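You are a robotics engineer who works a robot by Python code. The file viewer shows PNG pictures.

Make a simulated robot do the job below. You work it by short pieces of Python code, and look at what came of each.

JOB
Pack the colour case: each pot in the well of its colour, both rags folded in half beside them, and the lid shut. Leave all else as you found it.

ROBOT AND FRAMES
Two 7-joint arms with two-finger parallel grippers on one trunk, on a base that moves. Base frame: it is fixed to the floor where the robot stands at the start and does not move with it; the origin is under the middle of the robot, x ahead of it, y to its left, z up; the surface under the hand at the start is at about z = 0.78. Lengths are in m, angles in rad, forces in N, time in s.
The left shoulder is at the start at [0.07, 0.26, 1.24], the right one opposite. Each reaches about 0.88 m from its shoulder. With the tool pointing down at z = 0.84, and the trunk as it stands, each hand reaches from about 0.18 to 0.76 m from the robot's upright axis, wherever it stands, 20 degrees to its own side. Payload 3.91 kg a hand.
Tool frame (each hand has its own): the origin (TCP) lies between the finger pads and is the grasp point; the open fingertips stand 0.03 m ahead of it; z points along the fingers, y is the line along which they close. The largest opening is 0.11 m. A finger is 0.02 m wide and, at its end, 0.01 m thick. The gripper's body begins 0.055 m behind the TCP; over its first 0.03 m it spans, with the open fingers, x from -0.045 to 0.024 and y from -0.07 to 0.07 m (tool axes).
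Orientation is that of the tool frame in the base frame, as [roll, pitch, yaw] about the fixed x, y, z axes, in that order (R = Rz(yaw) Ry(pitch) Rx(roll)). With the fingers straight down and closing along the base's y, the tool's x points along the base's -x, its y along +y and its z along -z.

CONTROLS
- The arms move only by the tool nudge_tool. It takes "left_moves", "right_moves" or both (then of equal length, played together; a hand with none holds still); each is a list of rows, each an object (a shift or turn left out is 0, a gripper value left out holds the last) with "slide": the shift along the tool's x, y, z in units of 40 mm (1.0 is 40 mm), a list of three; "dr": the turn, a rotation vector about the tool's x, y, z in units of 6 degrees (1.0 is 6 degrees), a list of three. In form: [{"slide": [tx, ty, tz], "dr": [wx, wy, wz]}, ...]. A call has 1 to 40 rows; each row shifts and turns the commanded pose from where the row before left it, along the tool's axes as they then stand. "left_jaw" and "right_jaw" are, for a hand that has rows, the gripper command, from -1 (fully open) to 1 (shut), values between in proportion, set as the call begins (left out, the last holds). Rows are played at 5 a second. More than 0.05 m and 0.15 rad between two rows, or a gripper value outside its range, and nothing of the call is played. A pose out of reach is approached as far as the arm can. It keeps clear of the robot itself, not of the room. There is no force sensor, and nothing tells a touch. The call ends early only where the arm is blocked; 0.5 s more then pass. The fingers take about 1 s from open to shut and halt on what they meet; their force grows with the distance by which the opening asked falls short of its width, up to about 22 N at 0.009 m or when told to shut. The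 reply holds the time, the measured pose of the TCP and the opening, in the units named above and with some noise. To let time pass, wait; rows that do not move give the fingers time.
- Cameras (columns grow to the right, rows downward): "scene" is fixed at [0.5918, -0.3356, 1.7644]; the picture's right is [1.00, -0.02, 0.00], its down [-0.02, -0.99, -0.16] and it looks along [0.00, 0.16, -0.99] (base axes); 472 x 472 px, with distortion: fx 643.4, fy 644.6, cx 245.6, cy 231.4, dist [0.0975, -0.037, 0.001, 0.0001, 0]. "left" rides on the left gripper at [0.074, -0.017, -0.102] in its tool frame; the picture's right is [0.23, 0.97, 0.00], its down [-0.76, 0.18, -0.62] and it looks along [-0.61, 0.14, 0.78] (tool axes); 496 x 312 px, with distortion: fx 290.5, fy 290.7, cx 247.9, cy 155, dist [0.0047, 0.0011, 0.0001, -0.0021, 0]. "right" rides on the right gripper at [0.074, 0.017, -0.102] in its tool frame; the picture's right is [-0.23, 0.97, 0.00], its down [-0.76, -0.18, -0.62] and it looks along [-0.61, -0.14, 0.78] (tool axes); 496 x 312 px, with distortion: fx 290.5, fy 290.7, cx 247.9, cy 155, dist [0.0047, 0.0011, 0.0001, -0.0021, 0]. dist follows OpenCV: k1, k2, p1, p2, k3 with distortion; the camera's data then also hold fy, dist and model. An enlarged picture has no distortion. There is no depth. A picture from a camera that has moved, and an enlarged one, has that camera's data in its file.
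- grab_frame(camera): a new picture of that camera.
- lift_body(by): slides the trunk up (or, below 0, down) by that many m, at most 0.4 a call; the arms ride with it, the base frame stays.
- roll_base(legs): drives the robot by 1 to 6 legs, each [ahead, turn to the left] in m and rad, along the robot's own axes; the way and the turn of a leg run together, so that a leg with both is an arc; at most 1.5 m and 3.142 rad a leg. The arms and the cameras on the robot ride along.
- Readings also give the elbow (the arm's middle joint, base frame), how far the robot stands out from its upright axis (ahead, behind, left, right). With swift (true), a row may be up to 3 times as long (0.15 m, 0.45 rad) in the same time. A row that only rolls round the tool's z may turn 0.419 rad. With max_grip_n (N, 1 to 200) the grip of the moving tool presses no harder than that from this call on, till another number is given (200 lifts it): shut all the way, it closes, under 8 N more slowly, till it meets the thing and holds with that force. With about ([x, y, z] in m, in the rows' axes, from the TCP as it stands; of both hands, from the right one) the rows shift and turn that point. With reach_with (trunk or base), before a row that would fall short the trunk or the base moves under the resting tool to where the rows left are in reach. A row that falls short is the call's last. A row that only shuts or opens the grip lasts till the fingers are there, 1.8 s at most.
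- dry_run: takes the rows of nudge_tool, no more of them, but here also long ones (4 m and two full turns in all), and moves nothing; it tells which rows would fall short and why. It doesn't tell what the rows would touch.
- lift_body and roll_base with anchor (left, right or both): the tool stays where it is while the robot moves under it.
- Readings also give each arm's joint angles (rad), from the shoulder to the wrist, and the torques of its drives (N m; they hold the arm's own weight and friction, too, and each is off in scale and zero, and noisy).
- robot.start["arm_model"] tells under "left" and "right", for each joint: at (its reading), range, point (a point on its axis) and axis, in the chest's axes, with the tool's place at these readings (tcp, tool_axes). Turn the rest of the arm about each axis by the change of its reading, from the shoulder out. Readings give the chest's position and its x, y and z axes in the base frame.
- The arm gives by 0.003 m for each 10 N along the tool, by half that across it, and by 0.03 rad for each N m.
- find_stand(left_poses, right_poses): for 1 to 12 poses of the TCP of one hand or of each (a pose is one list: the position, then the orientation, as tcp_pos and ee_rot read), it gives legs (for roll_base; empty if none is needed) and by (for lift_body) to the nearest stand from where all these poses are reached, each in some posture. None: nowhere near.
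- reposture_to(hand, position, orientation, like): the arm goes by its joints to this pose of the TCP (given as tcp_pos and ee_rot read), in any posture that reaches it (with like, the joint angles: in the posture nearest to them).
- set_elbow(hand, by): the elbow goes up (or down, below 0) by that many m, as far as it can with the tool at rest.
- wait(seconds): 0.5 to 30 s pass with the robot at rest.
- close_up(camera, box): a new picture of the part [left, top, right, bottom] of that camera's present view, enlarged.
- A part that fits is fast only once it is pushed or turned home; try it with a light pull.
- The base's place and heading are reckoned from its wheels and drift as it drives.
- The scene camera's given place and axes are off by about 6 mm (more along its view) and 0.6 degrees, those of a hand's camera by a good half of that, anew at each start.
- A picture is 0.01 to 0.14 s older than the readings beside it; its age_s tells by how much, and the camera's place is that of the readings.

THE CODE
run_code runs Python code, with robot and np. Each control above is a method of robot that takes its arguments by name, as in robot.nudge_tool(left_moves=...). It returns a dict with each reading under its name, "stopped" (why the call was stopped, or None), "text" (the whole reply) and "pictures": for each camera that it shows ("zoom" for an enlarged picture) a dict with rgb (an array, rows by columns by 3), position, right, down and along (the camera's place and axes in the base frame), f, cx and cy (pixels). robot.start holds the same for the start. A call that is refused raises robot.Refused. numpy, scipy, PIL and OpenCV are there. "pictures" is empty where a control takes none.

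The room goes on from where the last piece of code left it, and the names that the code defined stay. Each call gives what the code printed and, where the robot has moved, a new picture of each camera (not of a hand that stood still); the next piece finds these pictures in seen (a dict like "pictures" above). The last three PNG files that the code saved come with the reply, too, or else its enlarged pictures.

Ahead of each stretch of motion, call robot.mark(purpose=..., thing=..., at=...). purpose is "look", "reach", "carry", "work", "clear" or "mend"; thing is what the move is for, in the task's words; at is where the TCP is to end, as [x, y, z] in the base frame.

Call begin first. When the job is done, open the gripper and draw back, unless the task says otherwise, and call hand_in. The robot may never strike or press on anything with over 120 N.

Request:
begin()

```text
The code runs in /workdir/runs/start0.
time: 0.0
left_tcp_pos: [0.565, 0.0441, 1.1759]
left_ee_rot: [-3.141, -0.001, 3.14]
left_grip_width: 0.11
left_joint angles: [2.129, -0.017, -1.908, 1.216, -1.459, 0.639, 2.745]
left_joint torques: [20.62, 4.56, 6.19, -3.52, 0.11, 0.3, 0.12]
left_elbow: [0.3956, 0.2204, 1.4331]
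right_tcp_pos: [0.5143, -0.407, 1.1766]
right_ee_rot: [3.141, -0.001, -3.141]
right_grip_width: 0.1099
right_joint angles: [2.548, -0.016, 2.56, 1.763, 0.48, 0.812, 3.011]
right_joint torques: [19.74, -3.84, -1.88, -6.31, 0.0, -0.04, 0.03]
right_elbow: [0.3034, -0.2697, 1.5382]
trunk travel left (down, up): [-0.75, 0.19]
robot x, y, heading: [0.0015, -0.001, 0.001]
stands out: [0.617, 0.284, 0.323, 0.478]
chest position: [0.0004, 0.0001, 1.2402]
chest axes: [[1.0, 0.0, -0.0002], [0.0, 1.0, 0.0001], [0.0002, -0.0001, 1.0]]
at 0 s; pictures: scene, right, left
```

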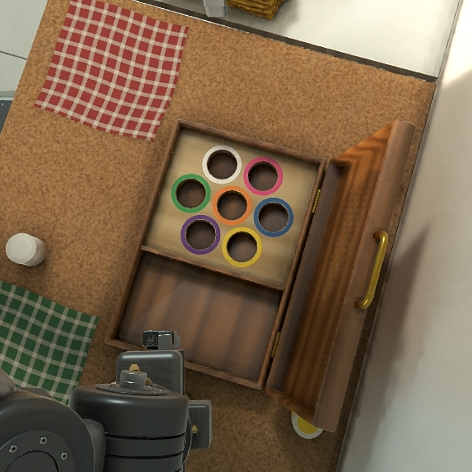

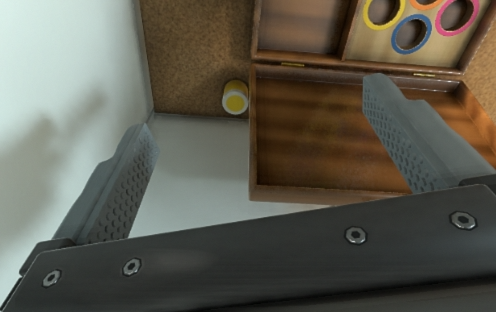

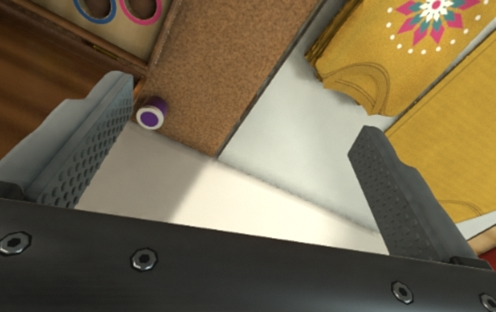

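```python
import json
print(robot.start.keys())
print(json.dumps(robot.start['arm_model'], default=lambda o: np.asarray(o).tolist()))
for k,v in robot.start['pictures'].items():
    print(k, {a:(b if a!='rgb' else b.shape) for a,b in v.items()})
print([m for m in dir(robot) if not m.startswith('_')])
from PIL import Image
im=Image.fromarray(robot.start['pictures']['scene']['rgb']).resize((1416,1416),Image.LANCZOS); im.save('scene0.png')
```

```text
dict_keys(['stopped', 'text', 'time', 'left_tcp_pos', 'left_ee_rot', 'left_grip_width', 'left_joint angles', 'left_joint torques', 'left_elbow', 'right_tcp_pos', 'right_ee_rot', 'right_grip_width', 'right_joint angles', 'right_joint torques', 'right_elbow', 'trunk travel left (down, up)', 'robot x, y, heading', 'stands out', 'chest position', 'chest axes', 'pictures', 'arm_model'])
{"left": {"at": [2.12843, -0.01833, -1.90782, 1.21667, -1.45997, 0.63914, 2.74523], "range": [[-1.15192, 2.96706], [-0.40143, 2.56563], [-2.56563, 2.56563], [0.03491, 2.51327], [-1.46608, 1.46608], [-2.00713, 2.00713], [-3.00197, 3.00197]], "point": [[0.0698, 0.1879, 0.0001], [0.0698, 0.2603, 0.0001], [0.1661, 0.2582, 0.0601], [0.3957, 0.2241, 0.1914], [0.5219, 0.0269, 0.1895], [0.5646, 0.0447, 0.1273], [0.5646, 0.0447, 0.0723]], "axis": [[0.0, -1.0, 0.0001], [-0.5294, 0.0001, 0.8484], [-0.8482, 0.0182, -0.5293], [0.5047, 0.3305, -0.7975], [-0.7399, -0.3102, -0.5969], [-0.3861, 0.9224, -0.0007], [-0.0008, 0.0005, 1.0]], "slides": [false, false, false, false, false, false, false], "tcp": [0.5647, 0.0446, -0.0627], "tool_axes": [[-1.0, -0.0001, -0.0008], [-0.0001, 1.0, -0.0005], [0.0008, -0.0005, -1.0]]}, "right": {"at": [2.54766, -0.01501, 2.56005, 1.76261, 0.48014, 0.81175, 3.00999], "range": [[-1.15192, 2.96706], [-0.40143, 2.56563], [-2.56563, 2.56563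], [0.03491, 2.51327], [-1.46608, 1.46608], [-2.00713, 2.00713], [-3.00197, 3.00197]], "point": [[0.0698, -0.1876, 0.0001], [0.0698, -0.26, 0.0001], [0.1333, -0.2583, 0.0942], [0.303, -0.2713, 0.2994], [0.4583, -0.3999, 0.1804], [0.5141, -0.4073, 0.1271], [0.5141, -0.4073, 0.0721]], "axis": [[0.0, -1.0, 0.0001], [0.8289, -0.0001, -0.5594], [0.5594, 0.0152, 0.8288], [0.4483, 0.8355, -0.3179], [0.682, -0.0898, 0.7258], [0.1307, 0.9914, -0.0002], [0.0005, -0.0002, -1.0]], "slides": [false, false, false, false, false, false, false], "tcp": [0.5142, -0.4073, -0.0629], "tool_axes": [[-1.0, -0.0006, -0.0005], [-0.0006, 1.0, -0.0002], [0.0005, -0.0002, -1.0]]}}
scene {'position': array([ 0.5918, -0.3356,  1.7644]), 'right': array([ 0.9998, -0.0186,  0.    ]), 'down': array([-0.0183, -0.9869, -0.1601]), 'along': array([ 0.003 ,  0.1601, -0.9871]), 'f': 643.4, 'cx': 245.6, 'cy': 231.4, 'fy': 644.6, 'dist': array([ 0.0975, -0.037 ,  0.001 ,  0.0001,  0.    ]), 'model': 'radial', 'age_s': 0.033, 'rgb': (472, 472, 3)}
right {'position': array([ 0.4409, -0.3905,  1.2778]), 'right': array([ 0.2269,  0.9739, -0.0012]), 'down': array([ 0.7627, -0.177 ,  0.6221]), 'along': array([ 0.6056, -0.1421, -0.783 ]), 'f': 290.5, 'cx': 247.9, 'cy': 155.0, 'fy': 290.7, 'dist': array([ 0.0047,  0.0011,  0.0001, -0.0021,  0.    ]), 'model': 'radial', 'age_s': 0.028, 'rgb': (312, 496, 3)}
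left {'position': array([0.4914, 0.0263, 1.2772]), 'right': array([-2.255e-01,  9.742e-01, -2.000e-04]), 'down': array([0.7621, 0.1765, 0.6229]), 'along': array([ 0.6068,  0.1402, -0.7824]), 'f': 290.5, 'cx': 247.9, 'cy': 155.0, 'fy': 290.7, 'dist': array([ 0.0047,  0.0011,  0.0001, -0.0021,  0.    ]), 'model': 'radial', 'age_s': 0.033, 'rgb': (312, 496, 3)}
['Refused', 'start']
at 0 s; pictures: scene0.png
```

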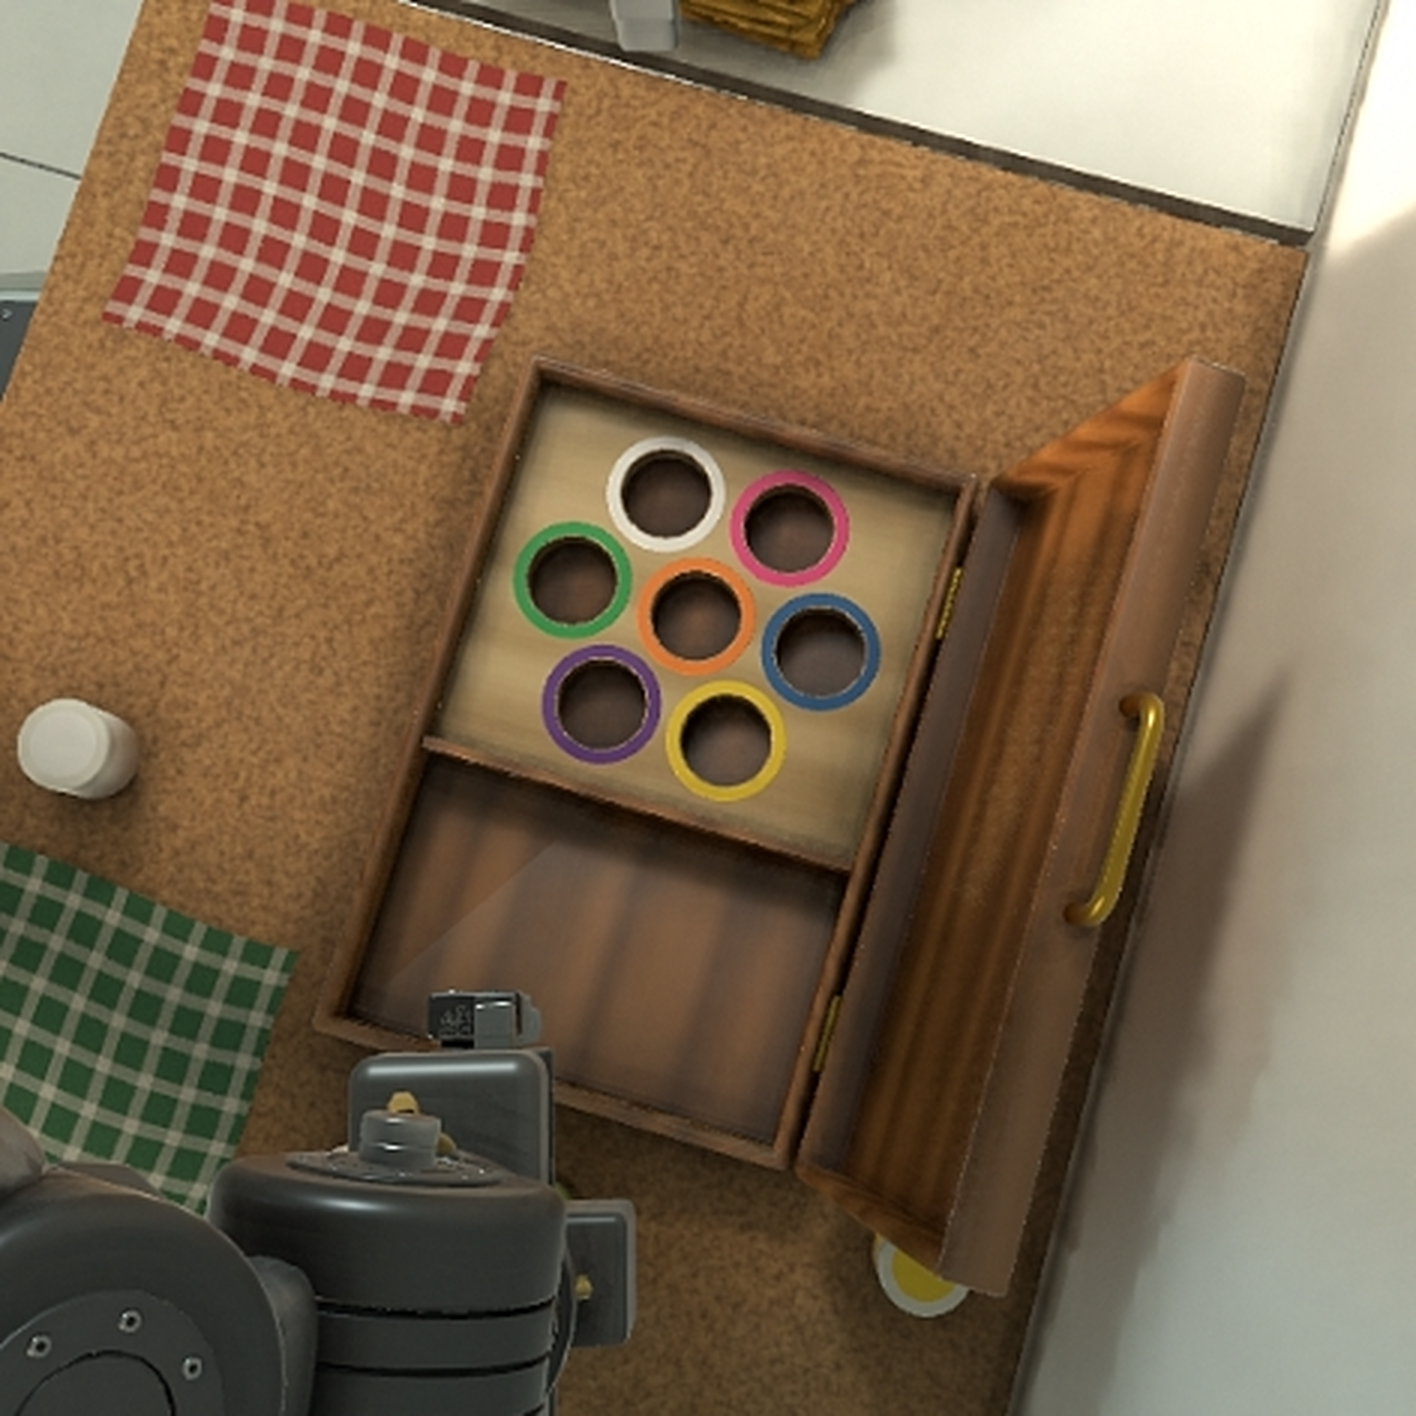

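```python
import cv2
def save(p,name,s=1):
    im=Image.fromarray(p['rgb'])
    if s!=1: im=im.resize((int(im.width*s),int(im.height*s)),Image.LANCZOS)
    im.save(name)
r=robot.close_up(camera='scene',box=[130,330,330,472]); z1=r['pictures']['zoom']; print({a:(b if a!='rgb' else b.shape) for a,b in z1.items()}); save(z1,'a.png',2)
r=robot.grab_frame(camera='left'); L0=r['pictures']['left']; save(L0,'b.png',3)
r=robot.grab_frame(camera='right'); R0=r['pictures']['right']; save(R0,'c.png',3)
```

```text
{'position': array([ 0.5918, -0.3356,  1.7644]), 'right': array([ 0.9998, -0.0186,  0.    ]), 'down': array([-0.0183, -0.9869, -0.1601]), 'along': array([ 0.003 ,  0.1601, -0.9871]), 'f': 1526.4, 'cx': 272.6, 'cy': -105.9, 'age_s': 0.033, 'rgb': (472, 472, 3)}
at 0 s; pictures: a.png, b.png, c.png
```

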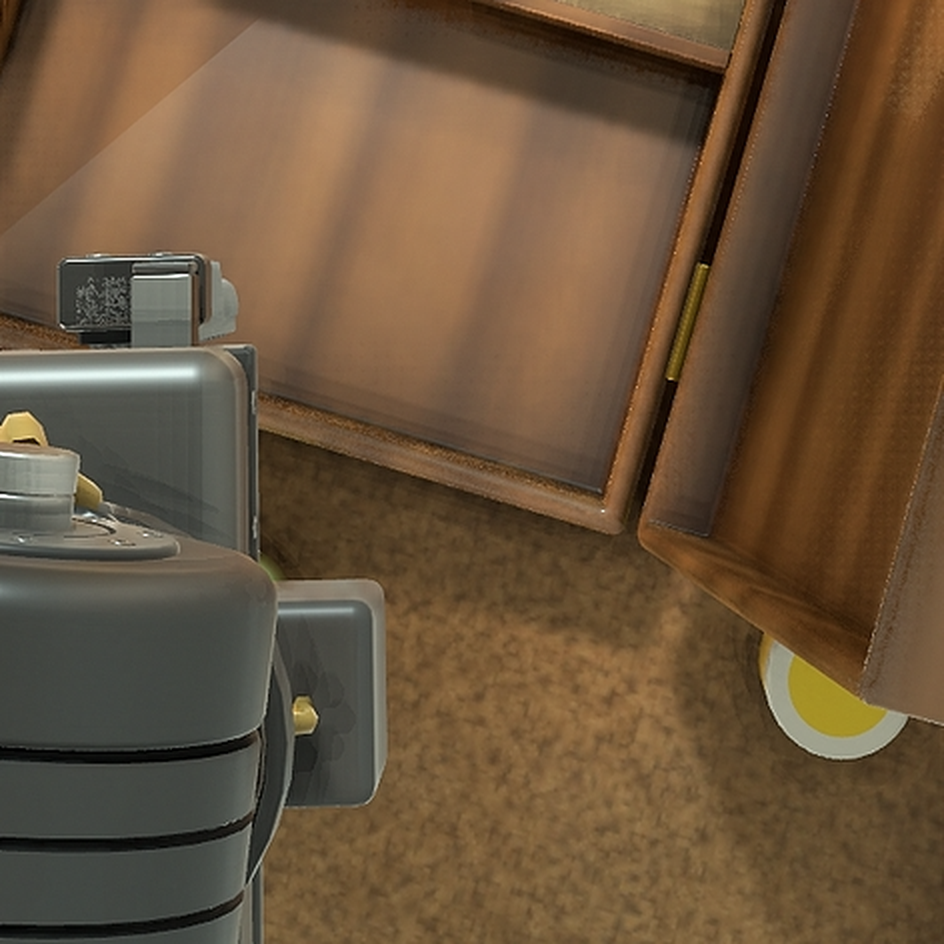

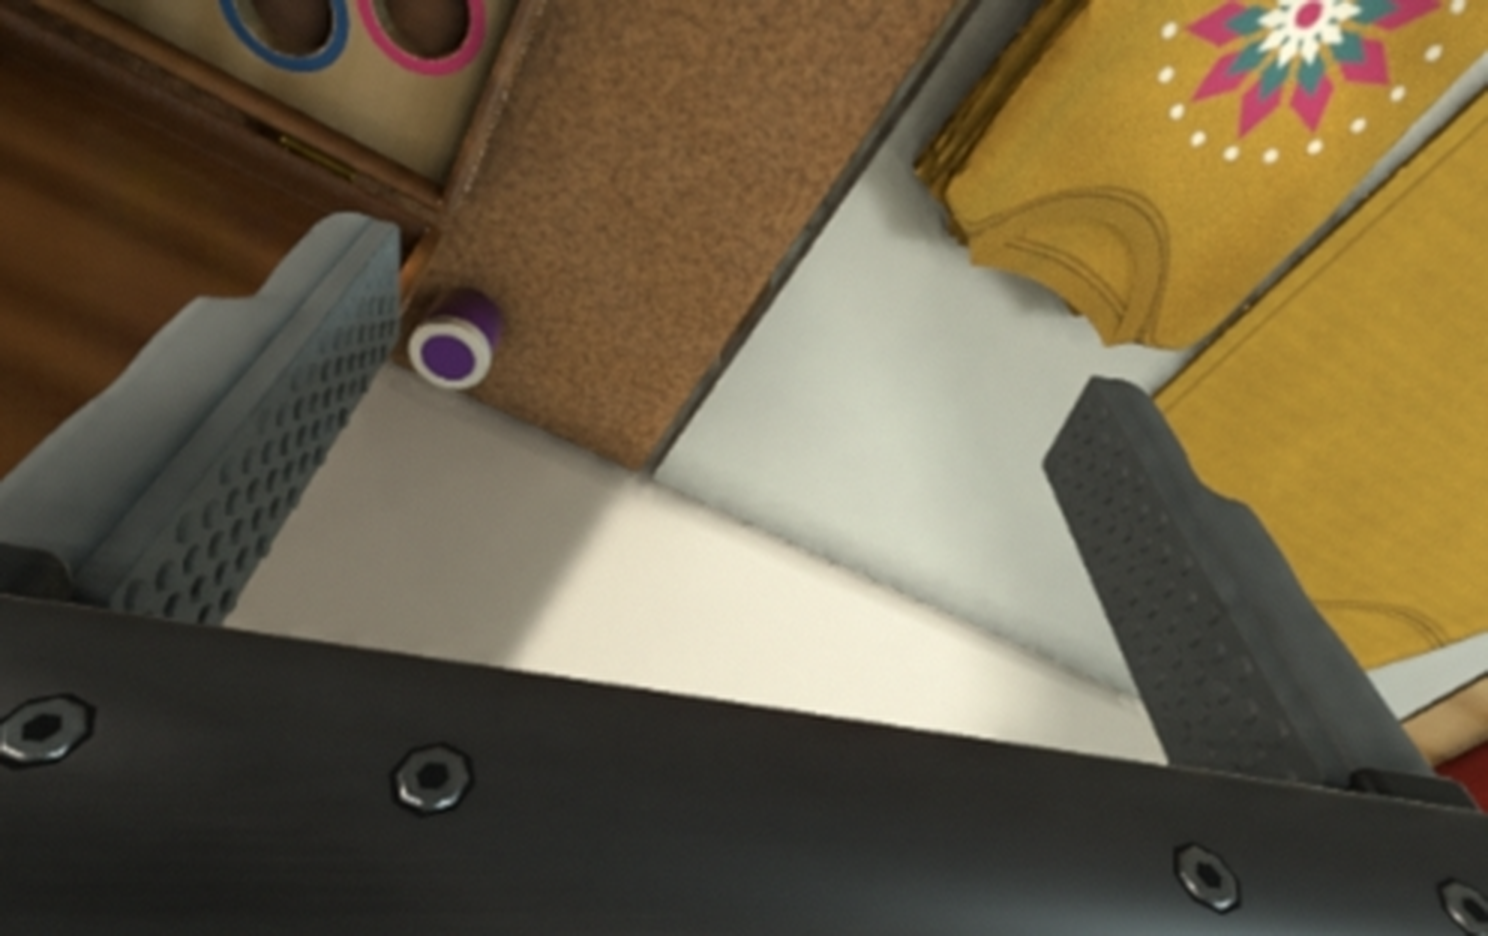

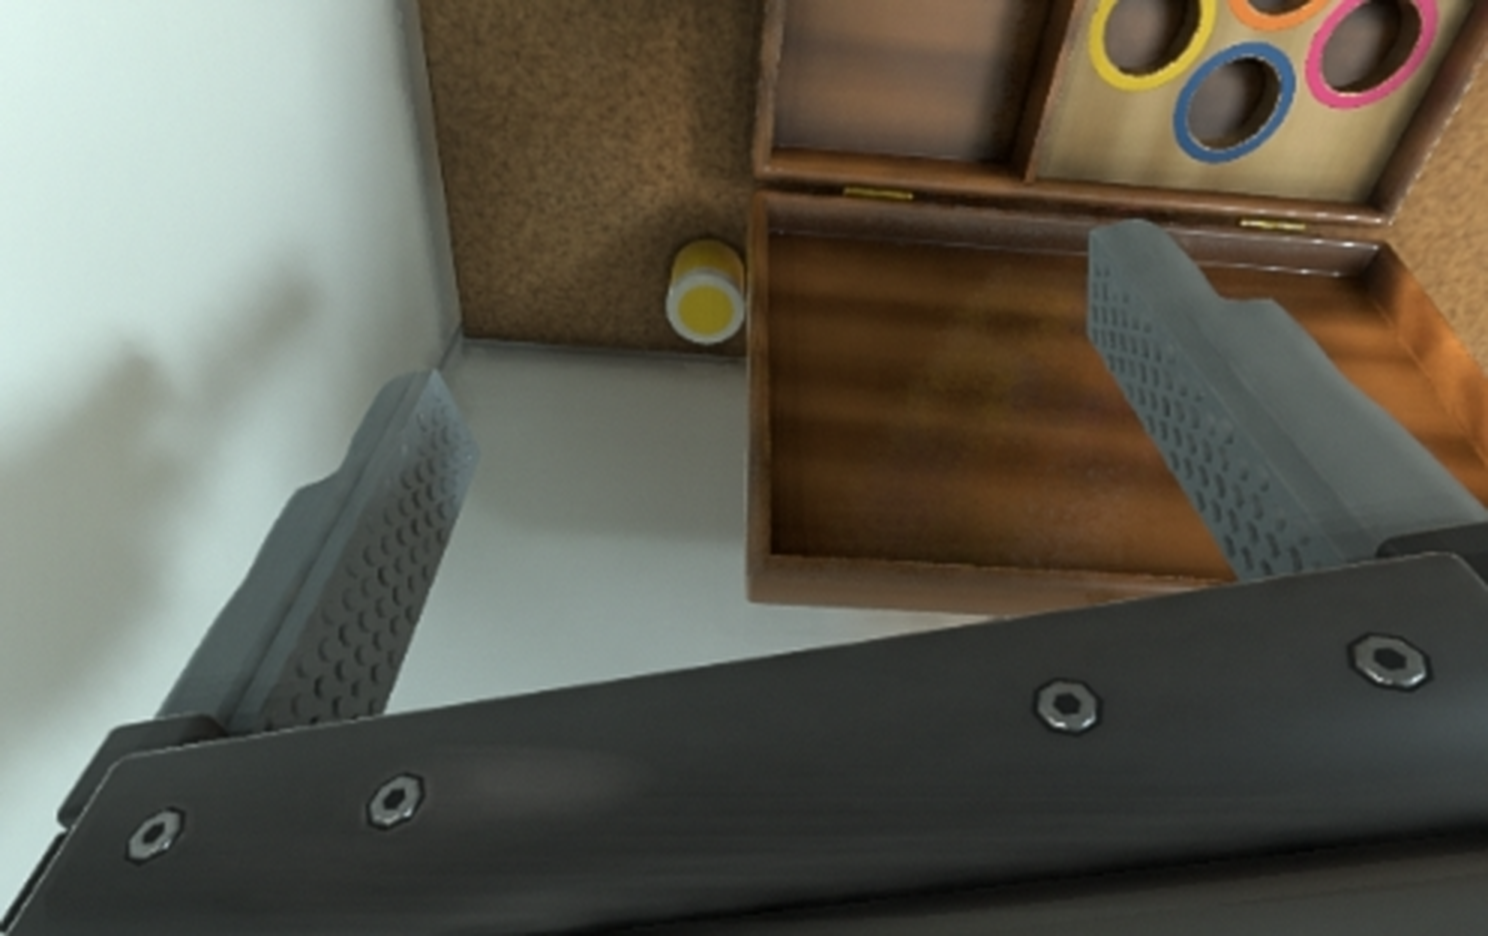

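```python
from scipy.spatial.transform import Rotation as Rot
np.set_printoptions(precision=4,suppress=True)
def ray(p,u,v):
    K=np.array([[p['f'],0,p['cx']],[0,p.get('fy',p['f']),p['cy']],[0,0,1.]])
    d=np.array(p.get('dist',np.zeros(5)),float)
    x,y=cv2.undistortPoints(np.array([[[u,v]]],float),K,d)[0,0]
    r=x*np.array(p['right'])+y*np.array(p['down'])+np.array(p['along'])
    return np.array(p['position']),r/np.linalg.norm(r)
def onz(p,u,v,z):
    o,r=ray(p,u,v); return o+r*(z-o[2])/r[2]
def proj(p,X):
    X=np.atleast_2d(X)-np.array(p['position'])
    c=np.stack([X@p['right'],X@p['down'],X@p['along']],1)
    K=np.array([[p['f'],0,p['cx']],[0,p.get('fy',p['f']),p['cy']],[0,0,1.]])
    d=np.array(p.get('dist',np.zeros(5)),float)
    return cv2.projectPoints(c,np.zeros(3),np.zeros(3),K,d)[0][:,0]
def tri(*obs):
    A=np.zeros((3,3));b=np.zeros(3);rs=[]
    for p,u,v in obs:
        o,r=ray(p,u,v);M=np.eye(3)-np.outer(r,r);A+=M;b+=M@o;rs.append((o,M))
    X=np.linalg.solve(A,b)
    return X,[round(float(np.linalg.norm(M@(X-o))),4) for o,M in rs]
S0=robot.start['pictures']['scene']
def s3(p,u,v,s=3): return (p,(u+.5)/s-.5,(v+.5)/s-.5)
print('blue',tri(s3(S0,821,651),s3(R0,1235,103)))
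print('box back right corner',tri(s3(S0,786,1167),s3(R0,756,178)))
print('box back left corner',tri(s3(S0,977,475),s3(R0,1392,222),s3(L0,445,205)))
print('hinge R',tri(s3(S0,827,1034),s3(R0,879,193)))
print('hinge L',tri(s3(S0,950,604),s3(R0,1273,226),s3(L0,318,158)))
print('yellow top',tri(s3(S0,924,1270),s3(R0,706,307)))
print('lid R corner inner',tri(s3(S0,940,1270),s3(R0,768,558)))
print('lid R corner outer',tri(s3(S0,1003,1297),s3(R0,750,600)))
print('table far-left',tri(s3(S0,1308,250),s3(L0,645,472)))
for n,(u,v) in dict(redA=(104,319),redB=(461,423),redC=(566,83),redD=(213,0),gA=(301,950),gB=(0,843),gC=(208,1205),tabL0=(0,400),tabL1=(143,0),wall0=(1308,250),wall1=(1005,1416),white=(100,765)).items():
    print(n,onz(*s3(S0,u,v),0.78))
print('corner',onz(*s3(R0,463,338),0.78),onz(*s3(R0,417,0),0.78),onz(*s3(R0,745,358),0.78))
print('purple',onz(*s3(L0,450,352),0.84),onz(*s3(L0,472,315),0.78))
```

```text
blue (array([ 0.6407, -0.1548,  0.7723]), [0.0033, 0.0033])
box back right corner (array([ 0.614 , -0.4178,  0.7975]), [0.0071, 0.0071])
box back left corner (array([ 0.7112, -0.0836,  0.821 ]), [0.0118, 0.0048, 0.0077])
hinge R (array([ 0.6366, -0.3536,  0.7984]), [0.0058, 0.0058])
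hinge L (array([ 0.6968, -0.1483,  0.8242]), [0.0097, 0.0051, 0.0053])
yellow top (array([ 0.6767, -0.4631,  0.8154]), [0.0063, 0.0063])
lid R corner inner (array([ 0.6617, -0.4303,  1.0487]), [0.0032, 0.0032])
lid R corner outer (array([ 0.6836, -0.4409,  1.0473]), [0.0043, 0.0043])
table far-left (array([0.895 , 0.0487, 0.7901]), [0.0048, 0.0048])
redA [0.2648 0.0307 0.78  ]
redB [ 0.4517 -0.0282  0.78  ]
redC [0.5083 0.1597 0.78  ]
redD [0.319  0.2083 0.78  ]
gA [ 0.3729 -0.3013  0.78  ]
gB [ 0.2219 -0.2441  0.78  ]
gC [ 0.331  -0.4231  0.78  ]
tabL0 [ 0.2127 -0.0128  0.78  ]
tabL1 [0.2818 0.2084 0.78  ]
wall0 [0.9013 0.0571 0.78  ]
wall1 [ 0.7166 -0.5283  0.78  ]
white [ 0.2698 -0.2057  0.78  ]
corner [ 0.6806 -0.6355  0.78  ] [ 0.4922 -0.5746  0.78  ] [ 0.7368 -0.4599  0.78  ]
purple [ 0.7868 -0.0807  0.84  ] [ 0.7961 -0.0822  0.78  ]
at 0 s; pictures: none, as the robot has not moved
```

```python
def cu(cam,box,name=None,s=2):
    r=robot.close_up(camera=cam,box=list(box)); p=r['pictures']['zoom']
    if name: save(p,name,s)
    return p
Zw=cu('scene',[160,135,305,280],'a.png')
Zp=cu('scene',[0,220,80,300],'b.png')
ZL=cu('left',[60,0,260,170],'c.png')
for p in (Zw,Zp,ZL): print({a:(b if a!='rgb' else b.shape) for a,b in p.items()})
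```

```text
{'position': array([ 0.5918, -0.3356,  1.7644]), 'right': array([ 0.9998, -0.0186,  0.    ]), 'down': array([-0.0183, -0.9869, -0.1601]), 'along': array([ 0.003 ,  0.1601, -0.9871]), 'f': 2097.1, 'cx': 278.6, 'cy': 313.4, 'age_s': 0.033, 'rgb': (472, 472, 3)}
{'position': array([ 0.5918, -0.3356,  1.7644]), 'right': array([ 0.9998, -0.0186,  0.    ]), 'down': array([-0.0183, -0.9869, -0.1601]), 'along': array([ 0.003 ,  0.1601, -0.9871]), 'f': 3828.8, 'cx': 1446.5, 'cy': 67.4, 'age_s': 0.033, 'rgb': (472, 472, 3)}
{'position': array([0.4914, 0.0263, 1.2772]), 'right': array([-0.2255,  0.9742, -0.0002]), 'down': array([0.7621, 0.1765, 0.6229]), 'along': array([ 0.6068,  0.1402, -0.7824]), 'f': 533.5, 'cx': 408.2, 'cy': 284.0, 'age_s': 0.033, 'rgb': (312, 496, 3)}
at 0 s; pictures: a.png, b.png, c.png
```

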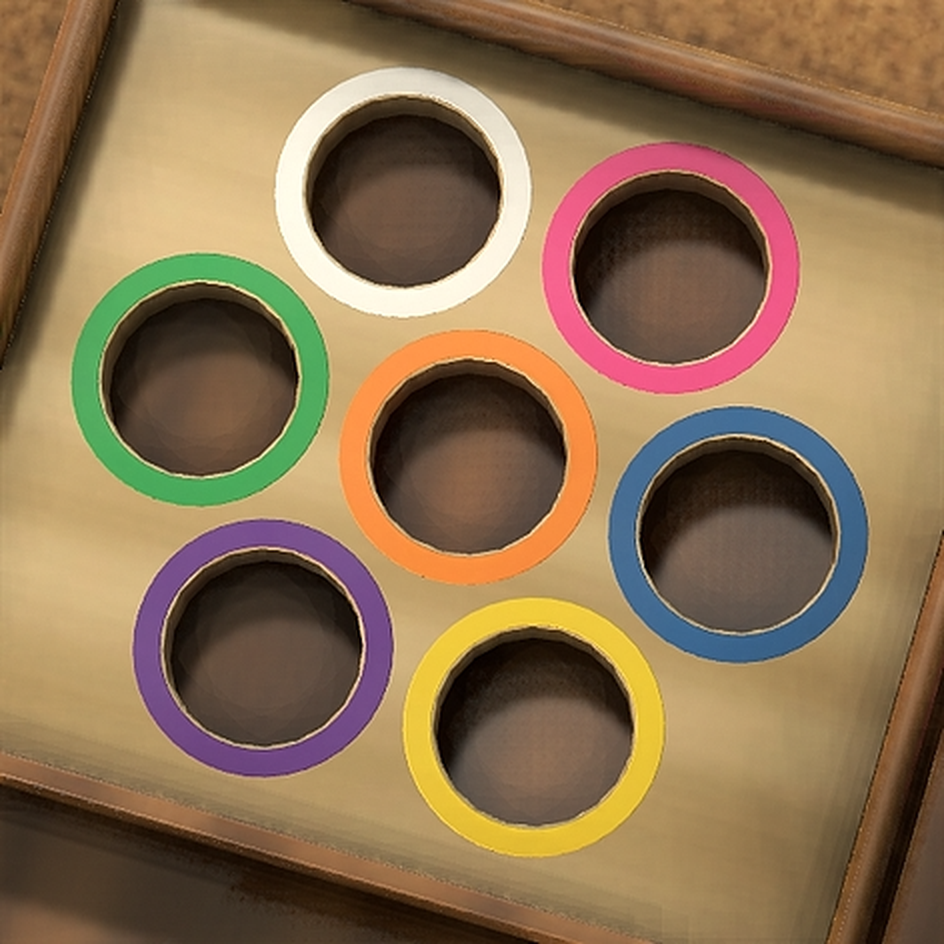

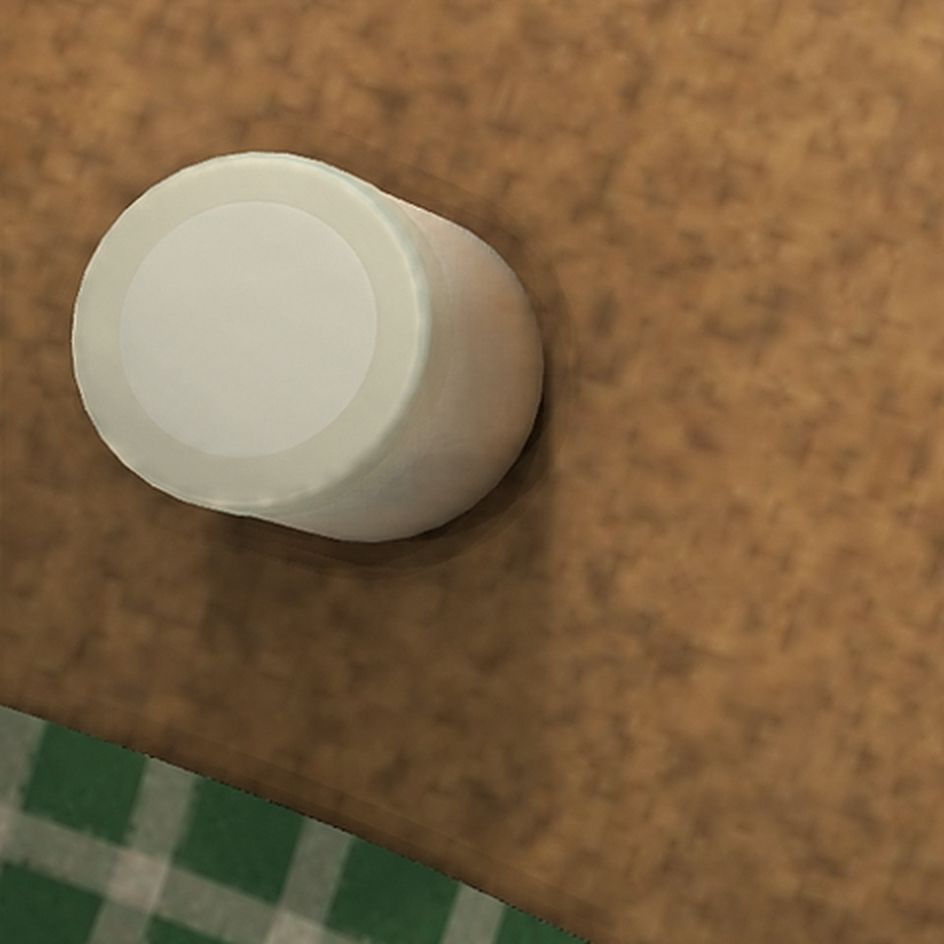

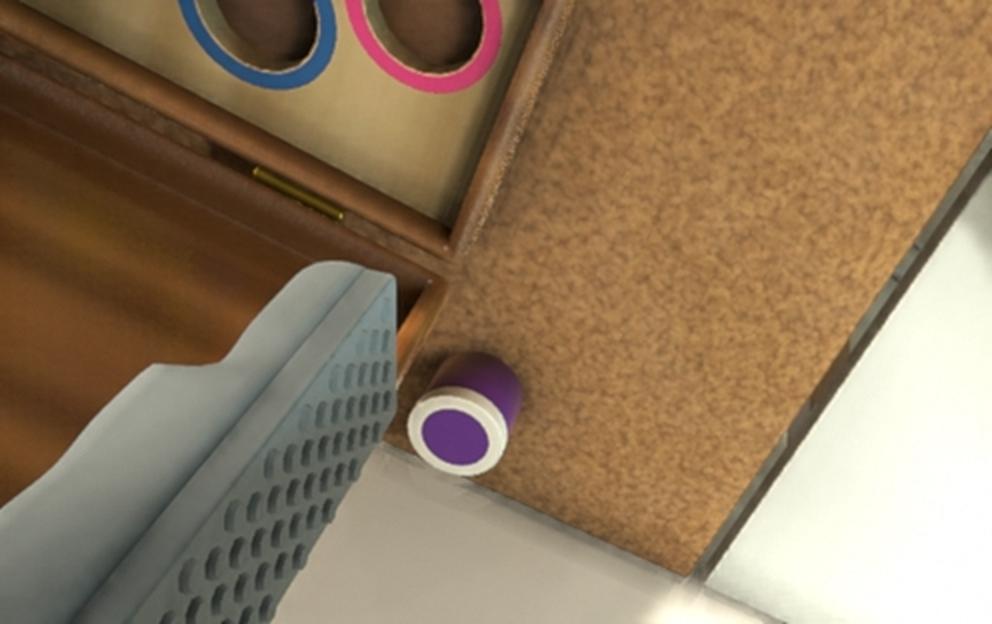

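```python
from scipy.optimize import least_squares
from scipy.spatial.transform import Slerp
AM=robot.start['arm_model']
ST=dict(robot.start)
def RofE(e): return Rot.from_euler('xyz',e).as_matrix()
def EofR(R): return Rot.from_matrix(R).as_euler('xyz')
def meas(h): return np.array(ST[h+'_tcp_pos']),RofE(ST[h+'_ee_rot'])
CMD={h:meas(h) for h in('left','right')}
def fk(h,q,chest=None):
    m=AM[h]; R=np.eye(3); t=np.zeros(3); pts=[]; ax=[]
    for i in range(7):
        p=np.array(m['point'][i]); a=np.array(m['axis'][i]); a=a/np.linalg.norm(a)
        pts.append(R@p+t); ax.append(R@a)
        Ri=Rot.from_rotvec(a*(q[i]-m['at'][i])).as_matrix()
        t=R@(p-Ri@p)+t; R=R@Ri
    P=R@np.array(m['tcp'])+t; T=R@np.array(m['tool_axes']).T
    cp,cR=chest if chest else (np.array(ST['chest position']),np.array(ST['chest axes']).T)
    return cR@P+cp, cR@T, np.array(pts)@cR.T+cp, np.array(ax)@cR.T
def ik(h,P,R,q0,chest=None,it=60):
    q=np.array(q0,float); lo,hi=np.array(AM[h]['range']).T
    for k in range(it):
        p,T,pts,ax=fk(h,q,chest)
        e=np.r_[P-p,0.3*Rot.from_matrix(R@T.T).as_rotvec()]
        if np.linalg.norm(e)<2e-4: break
        J=np.vstack([np.cross(ax,p-pts).T,0.3*ax.T])
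        free=np.ones(7,bool)
        for _ in range(3):
            Jf=J*free; dq=Jf.T@np.linalg.solve(Jf@Jf.T+1e-4*np.eye(6),e)
            bad=((q+dq>hi)|(q+dq<lo))&free&((q>hi-1e-3)|(q<lo+1e-3))
            if not bad.any(): break
            free&=~bad
        dq*=min(1,0.2/np.abs(dq).max()); q=np.clip(q+dq,lo,hi)
    return q,np.linalg.norm(e)
def toolR(yaw,tilt=0,roll=0):
    "yaw(deg): heading of the hand (camera is behind it); tilt(deg): fingers lean ahead along that heading"
    return Rot.from_euler('z',yaw,degrees=True).as_matrix()@Rot.from_euler('x',roll,degrees=True).as_matrix()@Rot.from_euler('y',-tilt,degrees=True).as_matrix()@np.diag([-1.,1,-1])
def plan(start,wps,v=0.045,w=0.13,blend=0.04,ease=True):
    "poses along a rounded path through wps [(P,R)]"
    Ps=[np.array(start[0],float)]+[np.array(a[0],float) for a in wps]; Rs=[start[1]]+[a[1] for a in wps]
    seg=[max(np.linalg.norm(Ps[i+1]-Ps[i])/v,Rot.from_matrix(Rs[i].T@Rs[i+1]).magnitude()/w,1e-6) for i in range(len(wps))]
    T=np.r_[0,np.cumsum(seg)]; sl=Slerp(T,Rot.from_matrix(np.array(Rs))); PA=np.array(Ps)
    def pos(t):
        p=np.array([np.interp(t,T,PA[:,k]) for k in range(3)])
        for i in range(1,len(T)-1):
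            b=min(blend/v,seg[i-1]/2,seg[i]/2)
            if b>0 and abs(t-T[i])<b:
                s=(t-T[i]+b)/(2*b); A=PA[i]+(PA[i-1]-PA[i])*b/seg[i-1]; C=PA[i]+(PA[i+1]-PA[i])*b/seg[i]
                p=(1-s)**2*A+2*s*(1-s)*PA[i]+s*s*C
        return p
    n=max(1,int(np.ceil(T[-1]+(1.0 if ease else 0)-1e-6)))
    st=np.ones(n)
    if ease and n>=3: st[0]=st[-1]=0.5
    ts=np.cumsum(st)/st.sum()*T[-1]
    return [(pos(t),sl(min(t,T[-1])).as_matrix()) for t in ts]
def torows(start,poses):
    p,R=start; rows=[]
    for P,Q in poses:
        rows.append(dict(slide=(R.T@(P-p)/0.04).tolist(),dr=(Rot.from_matrix(R.T@Q).as_rotvec()/np.radians(6)).tolist())); p,R=P,Q
    return rows
TH=np.radians(-17.5); UV=np.array([[np.cos(TH),np.sin(TH),0],[-np.sin(TH),np.cos(TH),0],[0,0,1]])
def uv(P): return np.array(P)@UV.T
def xy(U): return np.array(U)@UV
def sim(h,poses,q=None,chest=None,every=3):
    q=np.array(ST[h+'_joint angles']) if q is None else q
    for i,(P,R) in enumerate(poses):
        q,e=ik(h,P,R,q,chest); _,_,pts,_=fk(h,q,chest)
        if every and (i%every==0 or i==len(poses)-1): print(i,'q',np.round(q,2),'err %.3f'%e,'elbow uv',np.round(uv(pts[3]),2),'wrist uv',np.round(uv(pts[5]),2))
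    return q
ps=plan(CMD['right'],[([0.27,-0.21,0.95],toolR(0))])
sim('right',ps)
print(robot.dry_run(right_moves=torows(CMD['right'],ps))['text'])
ps=plan(CMD['left'],[([0.27,-0.19,0.95],toolR(-50))])
sim('left',ps)
print(robot.dry_run(left_moves=torows(CMD['left'],ps))['text'])
cu('scene',[0,30,110,140],'a.png');
```

```text
0 q [ 2.55 -0.04  2.56  1.84  0.48  0.75  3.  ] err 0.000 elbow uv [ 0.37 -0.16  1.54] wrist uv [ 0.6  -0.23  1.35]
3 q [ 2.51 -0.22  2.57  2.25  0.53  0.37  2.97] err 0.000 elbow uv [ 0.35 -0.09  1.53] wrist uv [ 0.5  -0.19  1.28]
6 q [ 2.31 -0.4   2.57  2.51  0.69  0.    2.96] err 0.013 elbow uv [ 0.37 -0.02  1.46] wrist uv [ 0.42 -0.16  1.2 ]
9 q [ 2.   -0.4   2.57  2.51  0.82 -0.22  2.93] err 0.070 elbow uv [ 0.42 -0.    1.36] wrist uv [ 0.39 -0.15  1.12]
right hand would fall short: row 6, 7, 8, 9, 10 (row 6: the arm would meet the robot's body; short by 0.043 m and 0.0 rad; the last pose is in reach with the trunk moved by 0.1 m; with reach_with the robot looks for a place from which the rows are in reach)
0 q [ 2.11 -0.01 -1.87  1.3  -1.44  0.6   2.79] err 0.000 elbow uv [0.31 0.34 1.43] wrist uv [0.52 0.2  1.35]
3 q [ 2.01 -0.09 -1.74  1.61 -1.34  0.42  2.97] err 0.000 elbow uv [0.33 0.31 1.39] wrist uv [0.45 0.1  1.29]
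6 q [ 1.86 -0.29 -1.68  1.7  -1.34  0.25  3.  ] err 0.000 elbow uv [0.35 0.24 1.34] wrist uv [0.39 0.01 1.22]
9 q [ 1.55 -0.4  -1.6   1.72 -1.47 -0.03  2.86] err 0.041 elbow uv [0.36 0.2  1.23] wrist uv [ 0.33 -0.04  1.15]
10 q [ 1.49 -0.4  -1.6   1.73 -1.47 -0.08  2.82] err 0.054 elbow uv [0.36 0.2  1.21] wrist uv [ 0.32 -0.04  1.14]
left hand would fall short: row 9, 10, 11 (row 9: joint 2, 5 at its end (1 is at the shoulder); short by 0.022 m and 0.052 rad; no clear posture reaches the last pose from here; it does with the tool turned by [-0.332, 0.401, 0.0] rad about the base axes; with reach_with the robot looks for a place from which the rows are in reach)
at 0 s; pictures: scene, a.png
```

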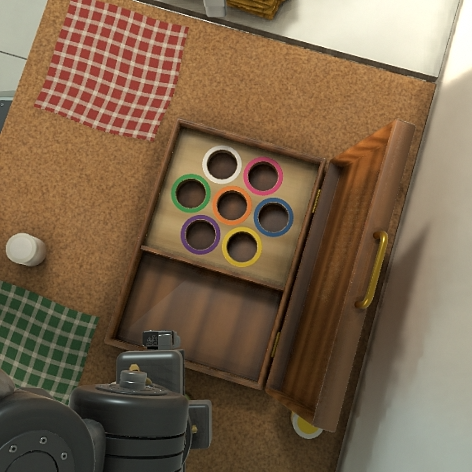

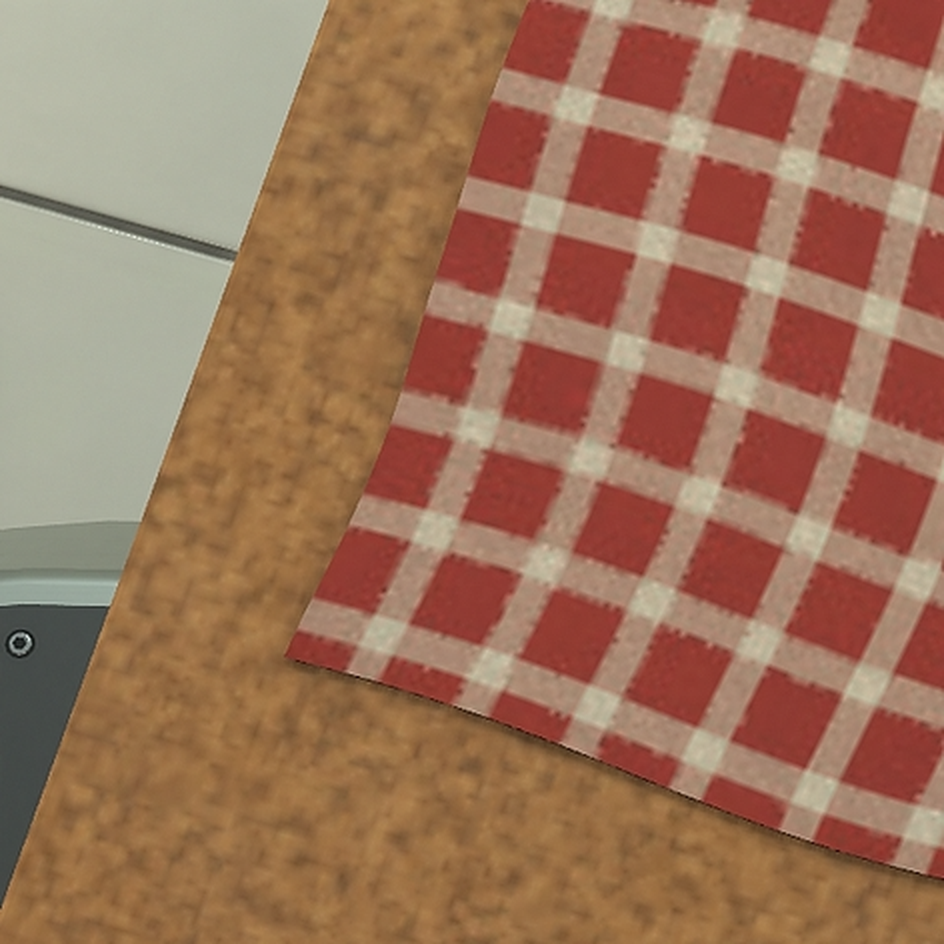

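```python
print('green sliver',uv(onz(z1,272/2,568/2,0.80)))
for h in ('left','right'):
    q=np.array(AM[h]['at']); best=0
    for q4 in np.linspace(0.035,0.6,12):
        q[3]=q4; _,_,pts,_=fk(h,q); print(round(q4,2),round(np.linalg.norm(pts[5]-pts[1]),3),end='; ')
    print()
ps=plan(CMD['right'],[(xy([0.53,-0.25,0.98]),toolR(-17))])
q=sim('right',ps)
print(robot.dry_run(right_moves=torows(CMD['right'],ps))['text'])
ps2=plan(ps[-1],[(xy([0.61,-0.275,0.92]),toolR(-17)),(xy([0.61,-0.275,0.835]),toolR(-17)),(xy([0.61,-0.275,0.92]),toolR(-17)),(xy([0.53,0.02,0.92]),toolR(-17)),(xy([0.53,0.02,0.84]),toolR(-17))])
q=sim('right',ps2,q)
print(robot.dry_run(right_moves=torows(CMD['right'],ps+ps2))['text'])
```

```text
green sliver [ 0.6093 -0.2486  0.8   ]
0.04 0.625; 0.09 0.626; 0.14 0.627; 0.19 0.627; 0.24 0.627; 0.29 0.627; 0.34 0.626; 0.39 0.625; 0.45 0.623; 0.5 0.621; 0.55 0.619; 0.6 0.616; 
0.04 0.681; 0.09 0.682; 0.14 0.683; 0.19 0.683; 0.24 0.683; 0.29 0.682; 0.34 0.681; 0.39 0.679; 0.45 0.677; 0.5 0.675; 0.55 0.672; 0.6 0.669; 
0 q [ 2.53 -0.01  2.57  1.82  0.45  0.74  3.  ] err 0.002 elbow uv [ 0.38 -0.17  1.54] wrist uv [ 0.6  -0.24  1.35]
3 q [2.37 0.03 2.57 2.08 0.41 0.33 3.  ] err 0.017 elbow uv [ 0.42 -0.17  1.49] wrist uv [ 0.55 -0.26  1.23]
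5 q [2.25 0.08 2.57 2.16 0.43 0.12 3.  ] err 0.027 elbow uv [ 0.45 -0.18  1.46] wrist uv [ 0.52 -0.27  1.17]
right hand would fall short: row 2, 3, 4, 5 (row 2: joint 3, 7 at its end (1 is at the shoulder); short by 0.01 m and 0.017 rad; another posture of the arm reaches the last pose; with reach_with the robot looks for a place from which the rows are in reach)
0 q [2.21 0.11 2.57 2.1  0.44 0.14 3.  ] err 0.030 elbow uv [ 0.46 -0.19  1.44] wrist uv [ 0.53 -0.28  1.16]
3 q [1.93 0.2  2.57 1.8  0.53 0.11 3.  ] err 0.054 elbow uv [ 0.51 -0.21  1.35] wrist uv [ 0.58 -0.31  1.07]
6 q [2.05 0.16 2.57 1.88 0.5  0.16 3.  ] err 0.053 elbow uv [ 0.49 -0.2   1.39] wrist uv [ 0.58 -0.3   1.11]
9 q [ 2.05 -0.06  2.57  2.1   0.68 -0.07  3.  ] err 0.104 elbow uv [ 0.48 -0.12  1.39] wrist uv [ 0.52 -0.22  1.11]
12 q [ 1.99 -0.29  2.57  2.27  0.93 -0.32  3.  ] err 0.160 elbow uv [ 0.45 -0.04  1.37] wrist uv [ 0.46 -0.15  1.11]
15 q [ 1.78 -0.31  2.57  2.18  1.02 -0.49  3.  ] err 0.179 elbow uv [ 0.46 -0.02  1.29] wrist uv [ 0.45 -0.14  1.04]
right hand would fall short: row 2, 3, 4, 5, 7, 8, 9, 10, 14, 15, 16, 17, 18, 19, 20, 21 (row 2: joint 3, 7 at its end (1 is at the shoulder); short by 0.01 m and 0.017 rad; another posture of the arm reaches the last pose; with reach_with the robot looks for a place from which the rows are in reach)
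at 0 s; pictures: scene
```

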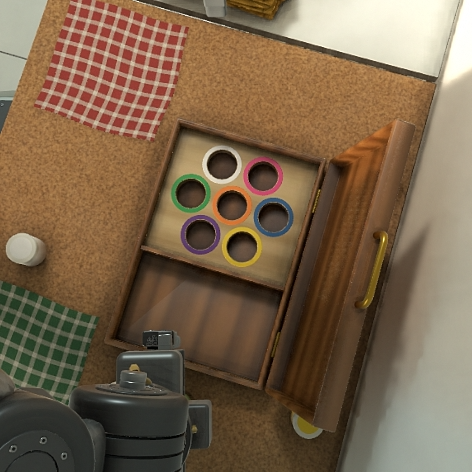

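```python
import time
def rv2R(a,th):
    K=np.array([[0,-a[2],a[1]],[a[2],0,-a[0]],[-a[1],a[0],0]]); return np.eye(3)+np.sin(th)*K+(1-np.cos(th))*K@K
_M={h:dict(p=np.array(AM[h]['point']),a=np.array(AM[h]['axis'])/np.linalg.norm(AM[h]['axis'],axis=1)[:,None],at=np.array(AM[h]['at']),tcp=np.array(AM[h]['tcp']),T=Rot.from_matrix(np.array(AM[h]['tool_axes']).T).as_matrix()) for h in AM}
def chest_now(): return (np.array(ST['chest position']),np.array(ST['chest axes']).T)
def chest_at(z=1.24,head=0,x=0,y=0): return (np.array([x,y,z]),rv2R([0,0,1],np.radians(head)))
def fk(h,q,chest=None):
    m=_M[h]; cp,cR=chest if chest else chest_now(); R=cR; t=cp; pts=np.zeros((7,3)); ax=np.zeros((7,3))
    for i in range(7):
        p=m['p'][i]; pts[i]=R@p+t; ax[i]=R@m['a'][i]
        R=R@rv2R(m['a'][i],q[i]-m['at'][i]); t=pts[i]-R@p
    return R@m['tcp']+t,R@m['T'],pts,ax
for h in ('left','right'):
    P,T,pts,ax=fk(h,np.zeros(7),chest_at(0)); print(h,'zero pose\n',np.round(pts,3),'\n',np.round(ax,2),'\n',P,'\n',np.round(T,2))
rng=np.random.default_rng(0)
def sols(h,P,R,chest=None,n=60):
    lo,hi=np.array(AM[h]['range']).T; out=[]
    for k in range(n):
        q,e=ik(h,P,R,rng.uniform(lo,hi),chest,it=50)
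        if e<1e-3 and all(np.abs(q-o).max()>0.45 for o in out): out.append(q)
    return sorted(out,key=lambda q:q[2])
def show(h,P,R,chest=None,n=60):
    lo,hi=np.array(AM[h]['range']).T
    for q in sols(h,P,R,chest,n):
        pts=fk(h,q,chest)[2]; print('  q',np.round(q,2),'margin %.2f'%np.minimum(q-lo,hi-q).min(),'elbow',np.round(uv(pts[3]),2),'j5',np.round(uv(pts[4]),2))
t=time.time()
for nm,U,R in [('green pot',[0.61,-0.275,0.835],toolR(-17)),('green pot y20',[0.61,-0.275,0.835],toolR(20)),('green pot y163',[0.61,-0.275,0.835],toolR(163)),('green well',[0.53,0.02,0.84],toolR(43)),('yellow',[0.785,-0.238,0.83],toolR(13,45))]:
    print(nm); show('right',xy(U),R)
print(time.time()-t)
```

```text
left zero pose
 [[ 0.07   0.188  0.   ]
 [ 0.07   0.26   0.   ]
 [ 0.07   0.26  -0.113]
 [ 0.101  0.26  -0.378]
 [ 0.07   0.26  -0.61 ]
 [ 0.07   0.26  -0.688]
 [ 0.07   0.26  -0.743]] 
 [[ 0. -1.  0.]
 [ 1.  0.  0.]
 [-0.  0.  1.]
 [ 0. -1.  0.]
 [ 1. -0.  0.]
 [-0. -1.  0.]
 [-0.  0.  1.]] 
 [ 0.0699  0.2602 -0.8778] 
 [[-1.  0.  0.]
 [ 0.  1. -0.]
 [-0. -0. -1.]]
right zero pose
 [[ 0.07  -0.188  0.   ]
 [ 0.07  -0.26   0.   ]
 [ 0.07  -0.26  -0.113]
 [ 0.101 -0.26  -0.378]
 [ 0.07  -0.26  -0.61 ]
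 [ 0.07  -0.26  -0.688]
 [ 0.07  -0.26  -0.743]] 
 [[ 0. -1.  0.]
 [-1. -0. -0.]
 [ 0.  0. -1.]
 [ 0. -1. -0.]
 [-1. -0. -0.]
 [ 0. -1. -0.]
 [ 0. -0. -1.]] 
 [ 0.0699 -0.26   -0.8778] 
 [[-1. -0.  0.]
 [-0.  1. -0.]
 [-0. -0. -1.]]
green pot
  q [ 1.77  0.78 -2.56  1.61 -0.73  0.11  2.67] margin 0.01 elbow [ 0.49 -0.39  1.27] j5 [ 0.6  -0.27  1.1 ]
  q [ 1.51  0.93 -2.01  1.56 -1.09 -0.03  2.5 ] margin 0.38 elbow [ 0.47 -0.42  1.21] j5 [ 0.61 -0.28  1.1 ]
  q [ 1.29 -0.17  1.61  1.47  1.46 -0.27 -2.56] margin 0.01 elbow [ 0.48 -0.08  1.13] j5 [ 0.63 -0.26  1.1 ]
  q [ 1.78  0.1   2.57  1.63  0.55  0.16 -2.98] margin 0.00 elbow [ 0.52 -0.17  1.29] j5 [ 0.6  -0.28  1.1 ]
green pot y20
  q [ 1.38  0.95 -1.78  1.53 -1.2  -0.09  1.8 ] margin 0.26 elbow [ 0.46 -0.43  1.19] j5 [ 0.62 -0.28  1.1 ]
  q [ 1.08  0.94 -1.24  1.47 -1.46 -0.28  1.69] margin 0.00 elbow [ 0.44 -0.43  1.13] j5 [ 0.62 -0.29  1.1 ]
  q [ 1.42 -0.15  1.84  1.52  1.27 -0.13  3.  ] margin 0.00 elbow [ 0.49 -0.09  1.17] j5 [ 0.62 -0.27  1.1 ]
  q [1.78 0.1  2.57 1.63 0.55 0.16 2.66] margin 0.00 elbow [ 0.52 -0.17  1.29] j5 [ 0.6  -0.28  1.1 ]
green pot y163
  q [ 1.78  0.78 -2.57  1.61 -0.72  0.12 -0.47] margin 0.00 elbow [ 0.49 -0.39  1.27] j5 [ 0.6  -0.27  1.1 ]
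  q [ 1.49  0.93 -1.98  1.55 -1.1  -0.04 -0.65] margin 0.37 elbow [ 0.47 -0.43  1.21] j5 [ 0.61 -0.28  1.1 ]
  q [ 1.13  0.95 -1.33  1.48 -1.42 -0.24 -0.79] margin 0.05 elbow [ 0.45 -0.44  1.14] j5 [ 0.62 -0.29  1.1 ]
  q [ 1.39 -0.16  1.8   1.51  1.3  -0.16  0.52] margin 0.16 elbow [ 0.49 -0.09  1.17] j5 [ 0.62 -0.27  1.1 ]
  q [1.78 0.1  2.57 1.63 0.55 0.16 0.16] margin 0.00 elbow [ 0.52 -0.17  1.29] j5 [ 0.6  -0.28  1.1 ]
green well
  q [ 1.56  0.27 -2.07  1.62 -1.07 -0.04  2.17] margin 0.40 elbow [ 0.52 -0.18  1.22] j5 [0.53 0.02 1.11]
  q [ 1.29  0.33 -1.58  1.54 -1.46 -0.26  2.01] margin 0.01 elbow [ 0.51 -0.21  1.14] j5 [0.55 0.02 1.1 ]
yellow
  q [ 1.49  0.82 -2.45  1.24  0.09 -0.07  1.95] margin 0.11 elbow [ 0.48 -0.4   1.19] j5 [ 0.63 -0.34  1.02]
  q [ 0.99  0.94 -1.38  1.22 -0.39 -0.13  1.41] margin 1.08 elbow [ 0.43 -0.44  1.11] j5 [ 0.63 -0.34  1.02]
  q [ 0.77  0.88 -0.9   1.19 -0.58 -0.22  1.17] margin 0.89 elbow [ 0.41 -0.43  1.07] j5 [ 0.63 -0.35  1.01]
  q [ 0.54  0.61 -0.1   1.12 -0.86 -0.52  0.67] margin 0.61 elbow [ 0.39 -0.38  0.99] j5 [ 0.62 -0.36  0.99]
  q [ 0.53  0.39  0.36  1.1  -0.94 -0.8   0.3 ] margin 0.53 elbow [ 0.38 -0.31  0.96] j5 [ 0.61 -0.36  0.96]
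  q [ 0.68  0.02  0.99  1.19 -0.58 -1.24 -0.61] margin 0.42 elbow [ 0.39 -0.18  0.96] j5 [ 0.6  -0.3   0.94]
  q [ 0.78 -0.08  1.11  1.24 -0.12 -1.3  -1.16] margin 0.32 elbow [ 0.41 -0.14  0.98] j5 [ 0.6  -0.27  0.96]
  q [ 1.04 -0.11  1.38  1.16  0.71 -1.18 -2.16] margin 0.30 elbow [ 0.46 -0.12  1.05] j5 [ 0.65 -0.25  1.01]
  q [ 1.36  0.04  2.03  1.1   0.94 -0.77 -2.93] margin 0.07 elbow [ 0.51 -0.16  1.15] j5 [ 0.66 -0.3   1.04]
  q [ 1.54  0.25  2.56  1.14  0.81 -0.44  2.9 ] margin 0.01 elbow [ 0.52 -0.22  1.2 ] j5 [ 0.65 -0.33  1.04]
10.025719165802002
at 0 s; pictures: none, as the robot has not moved
```

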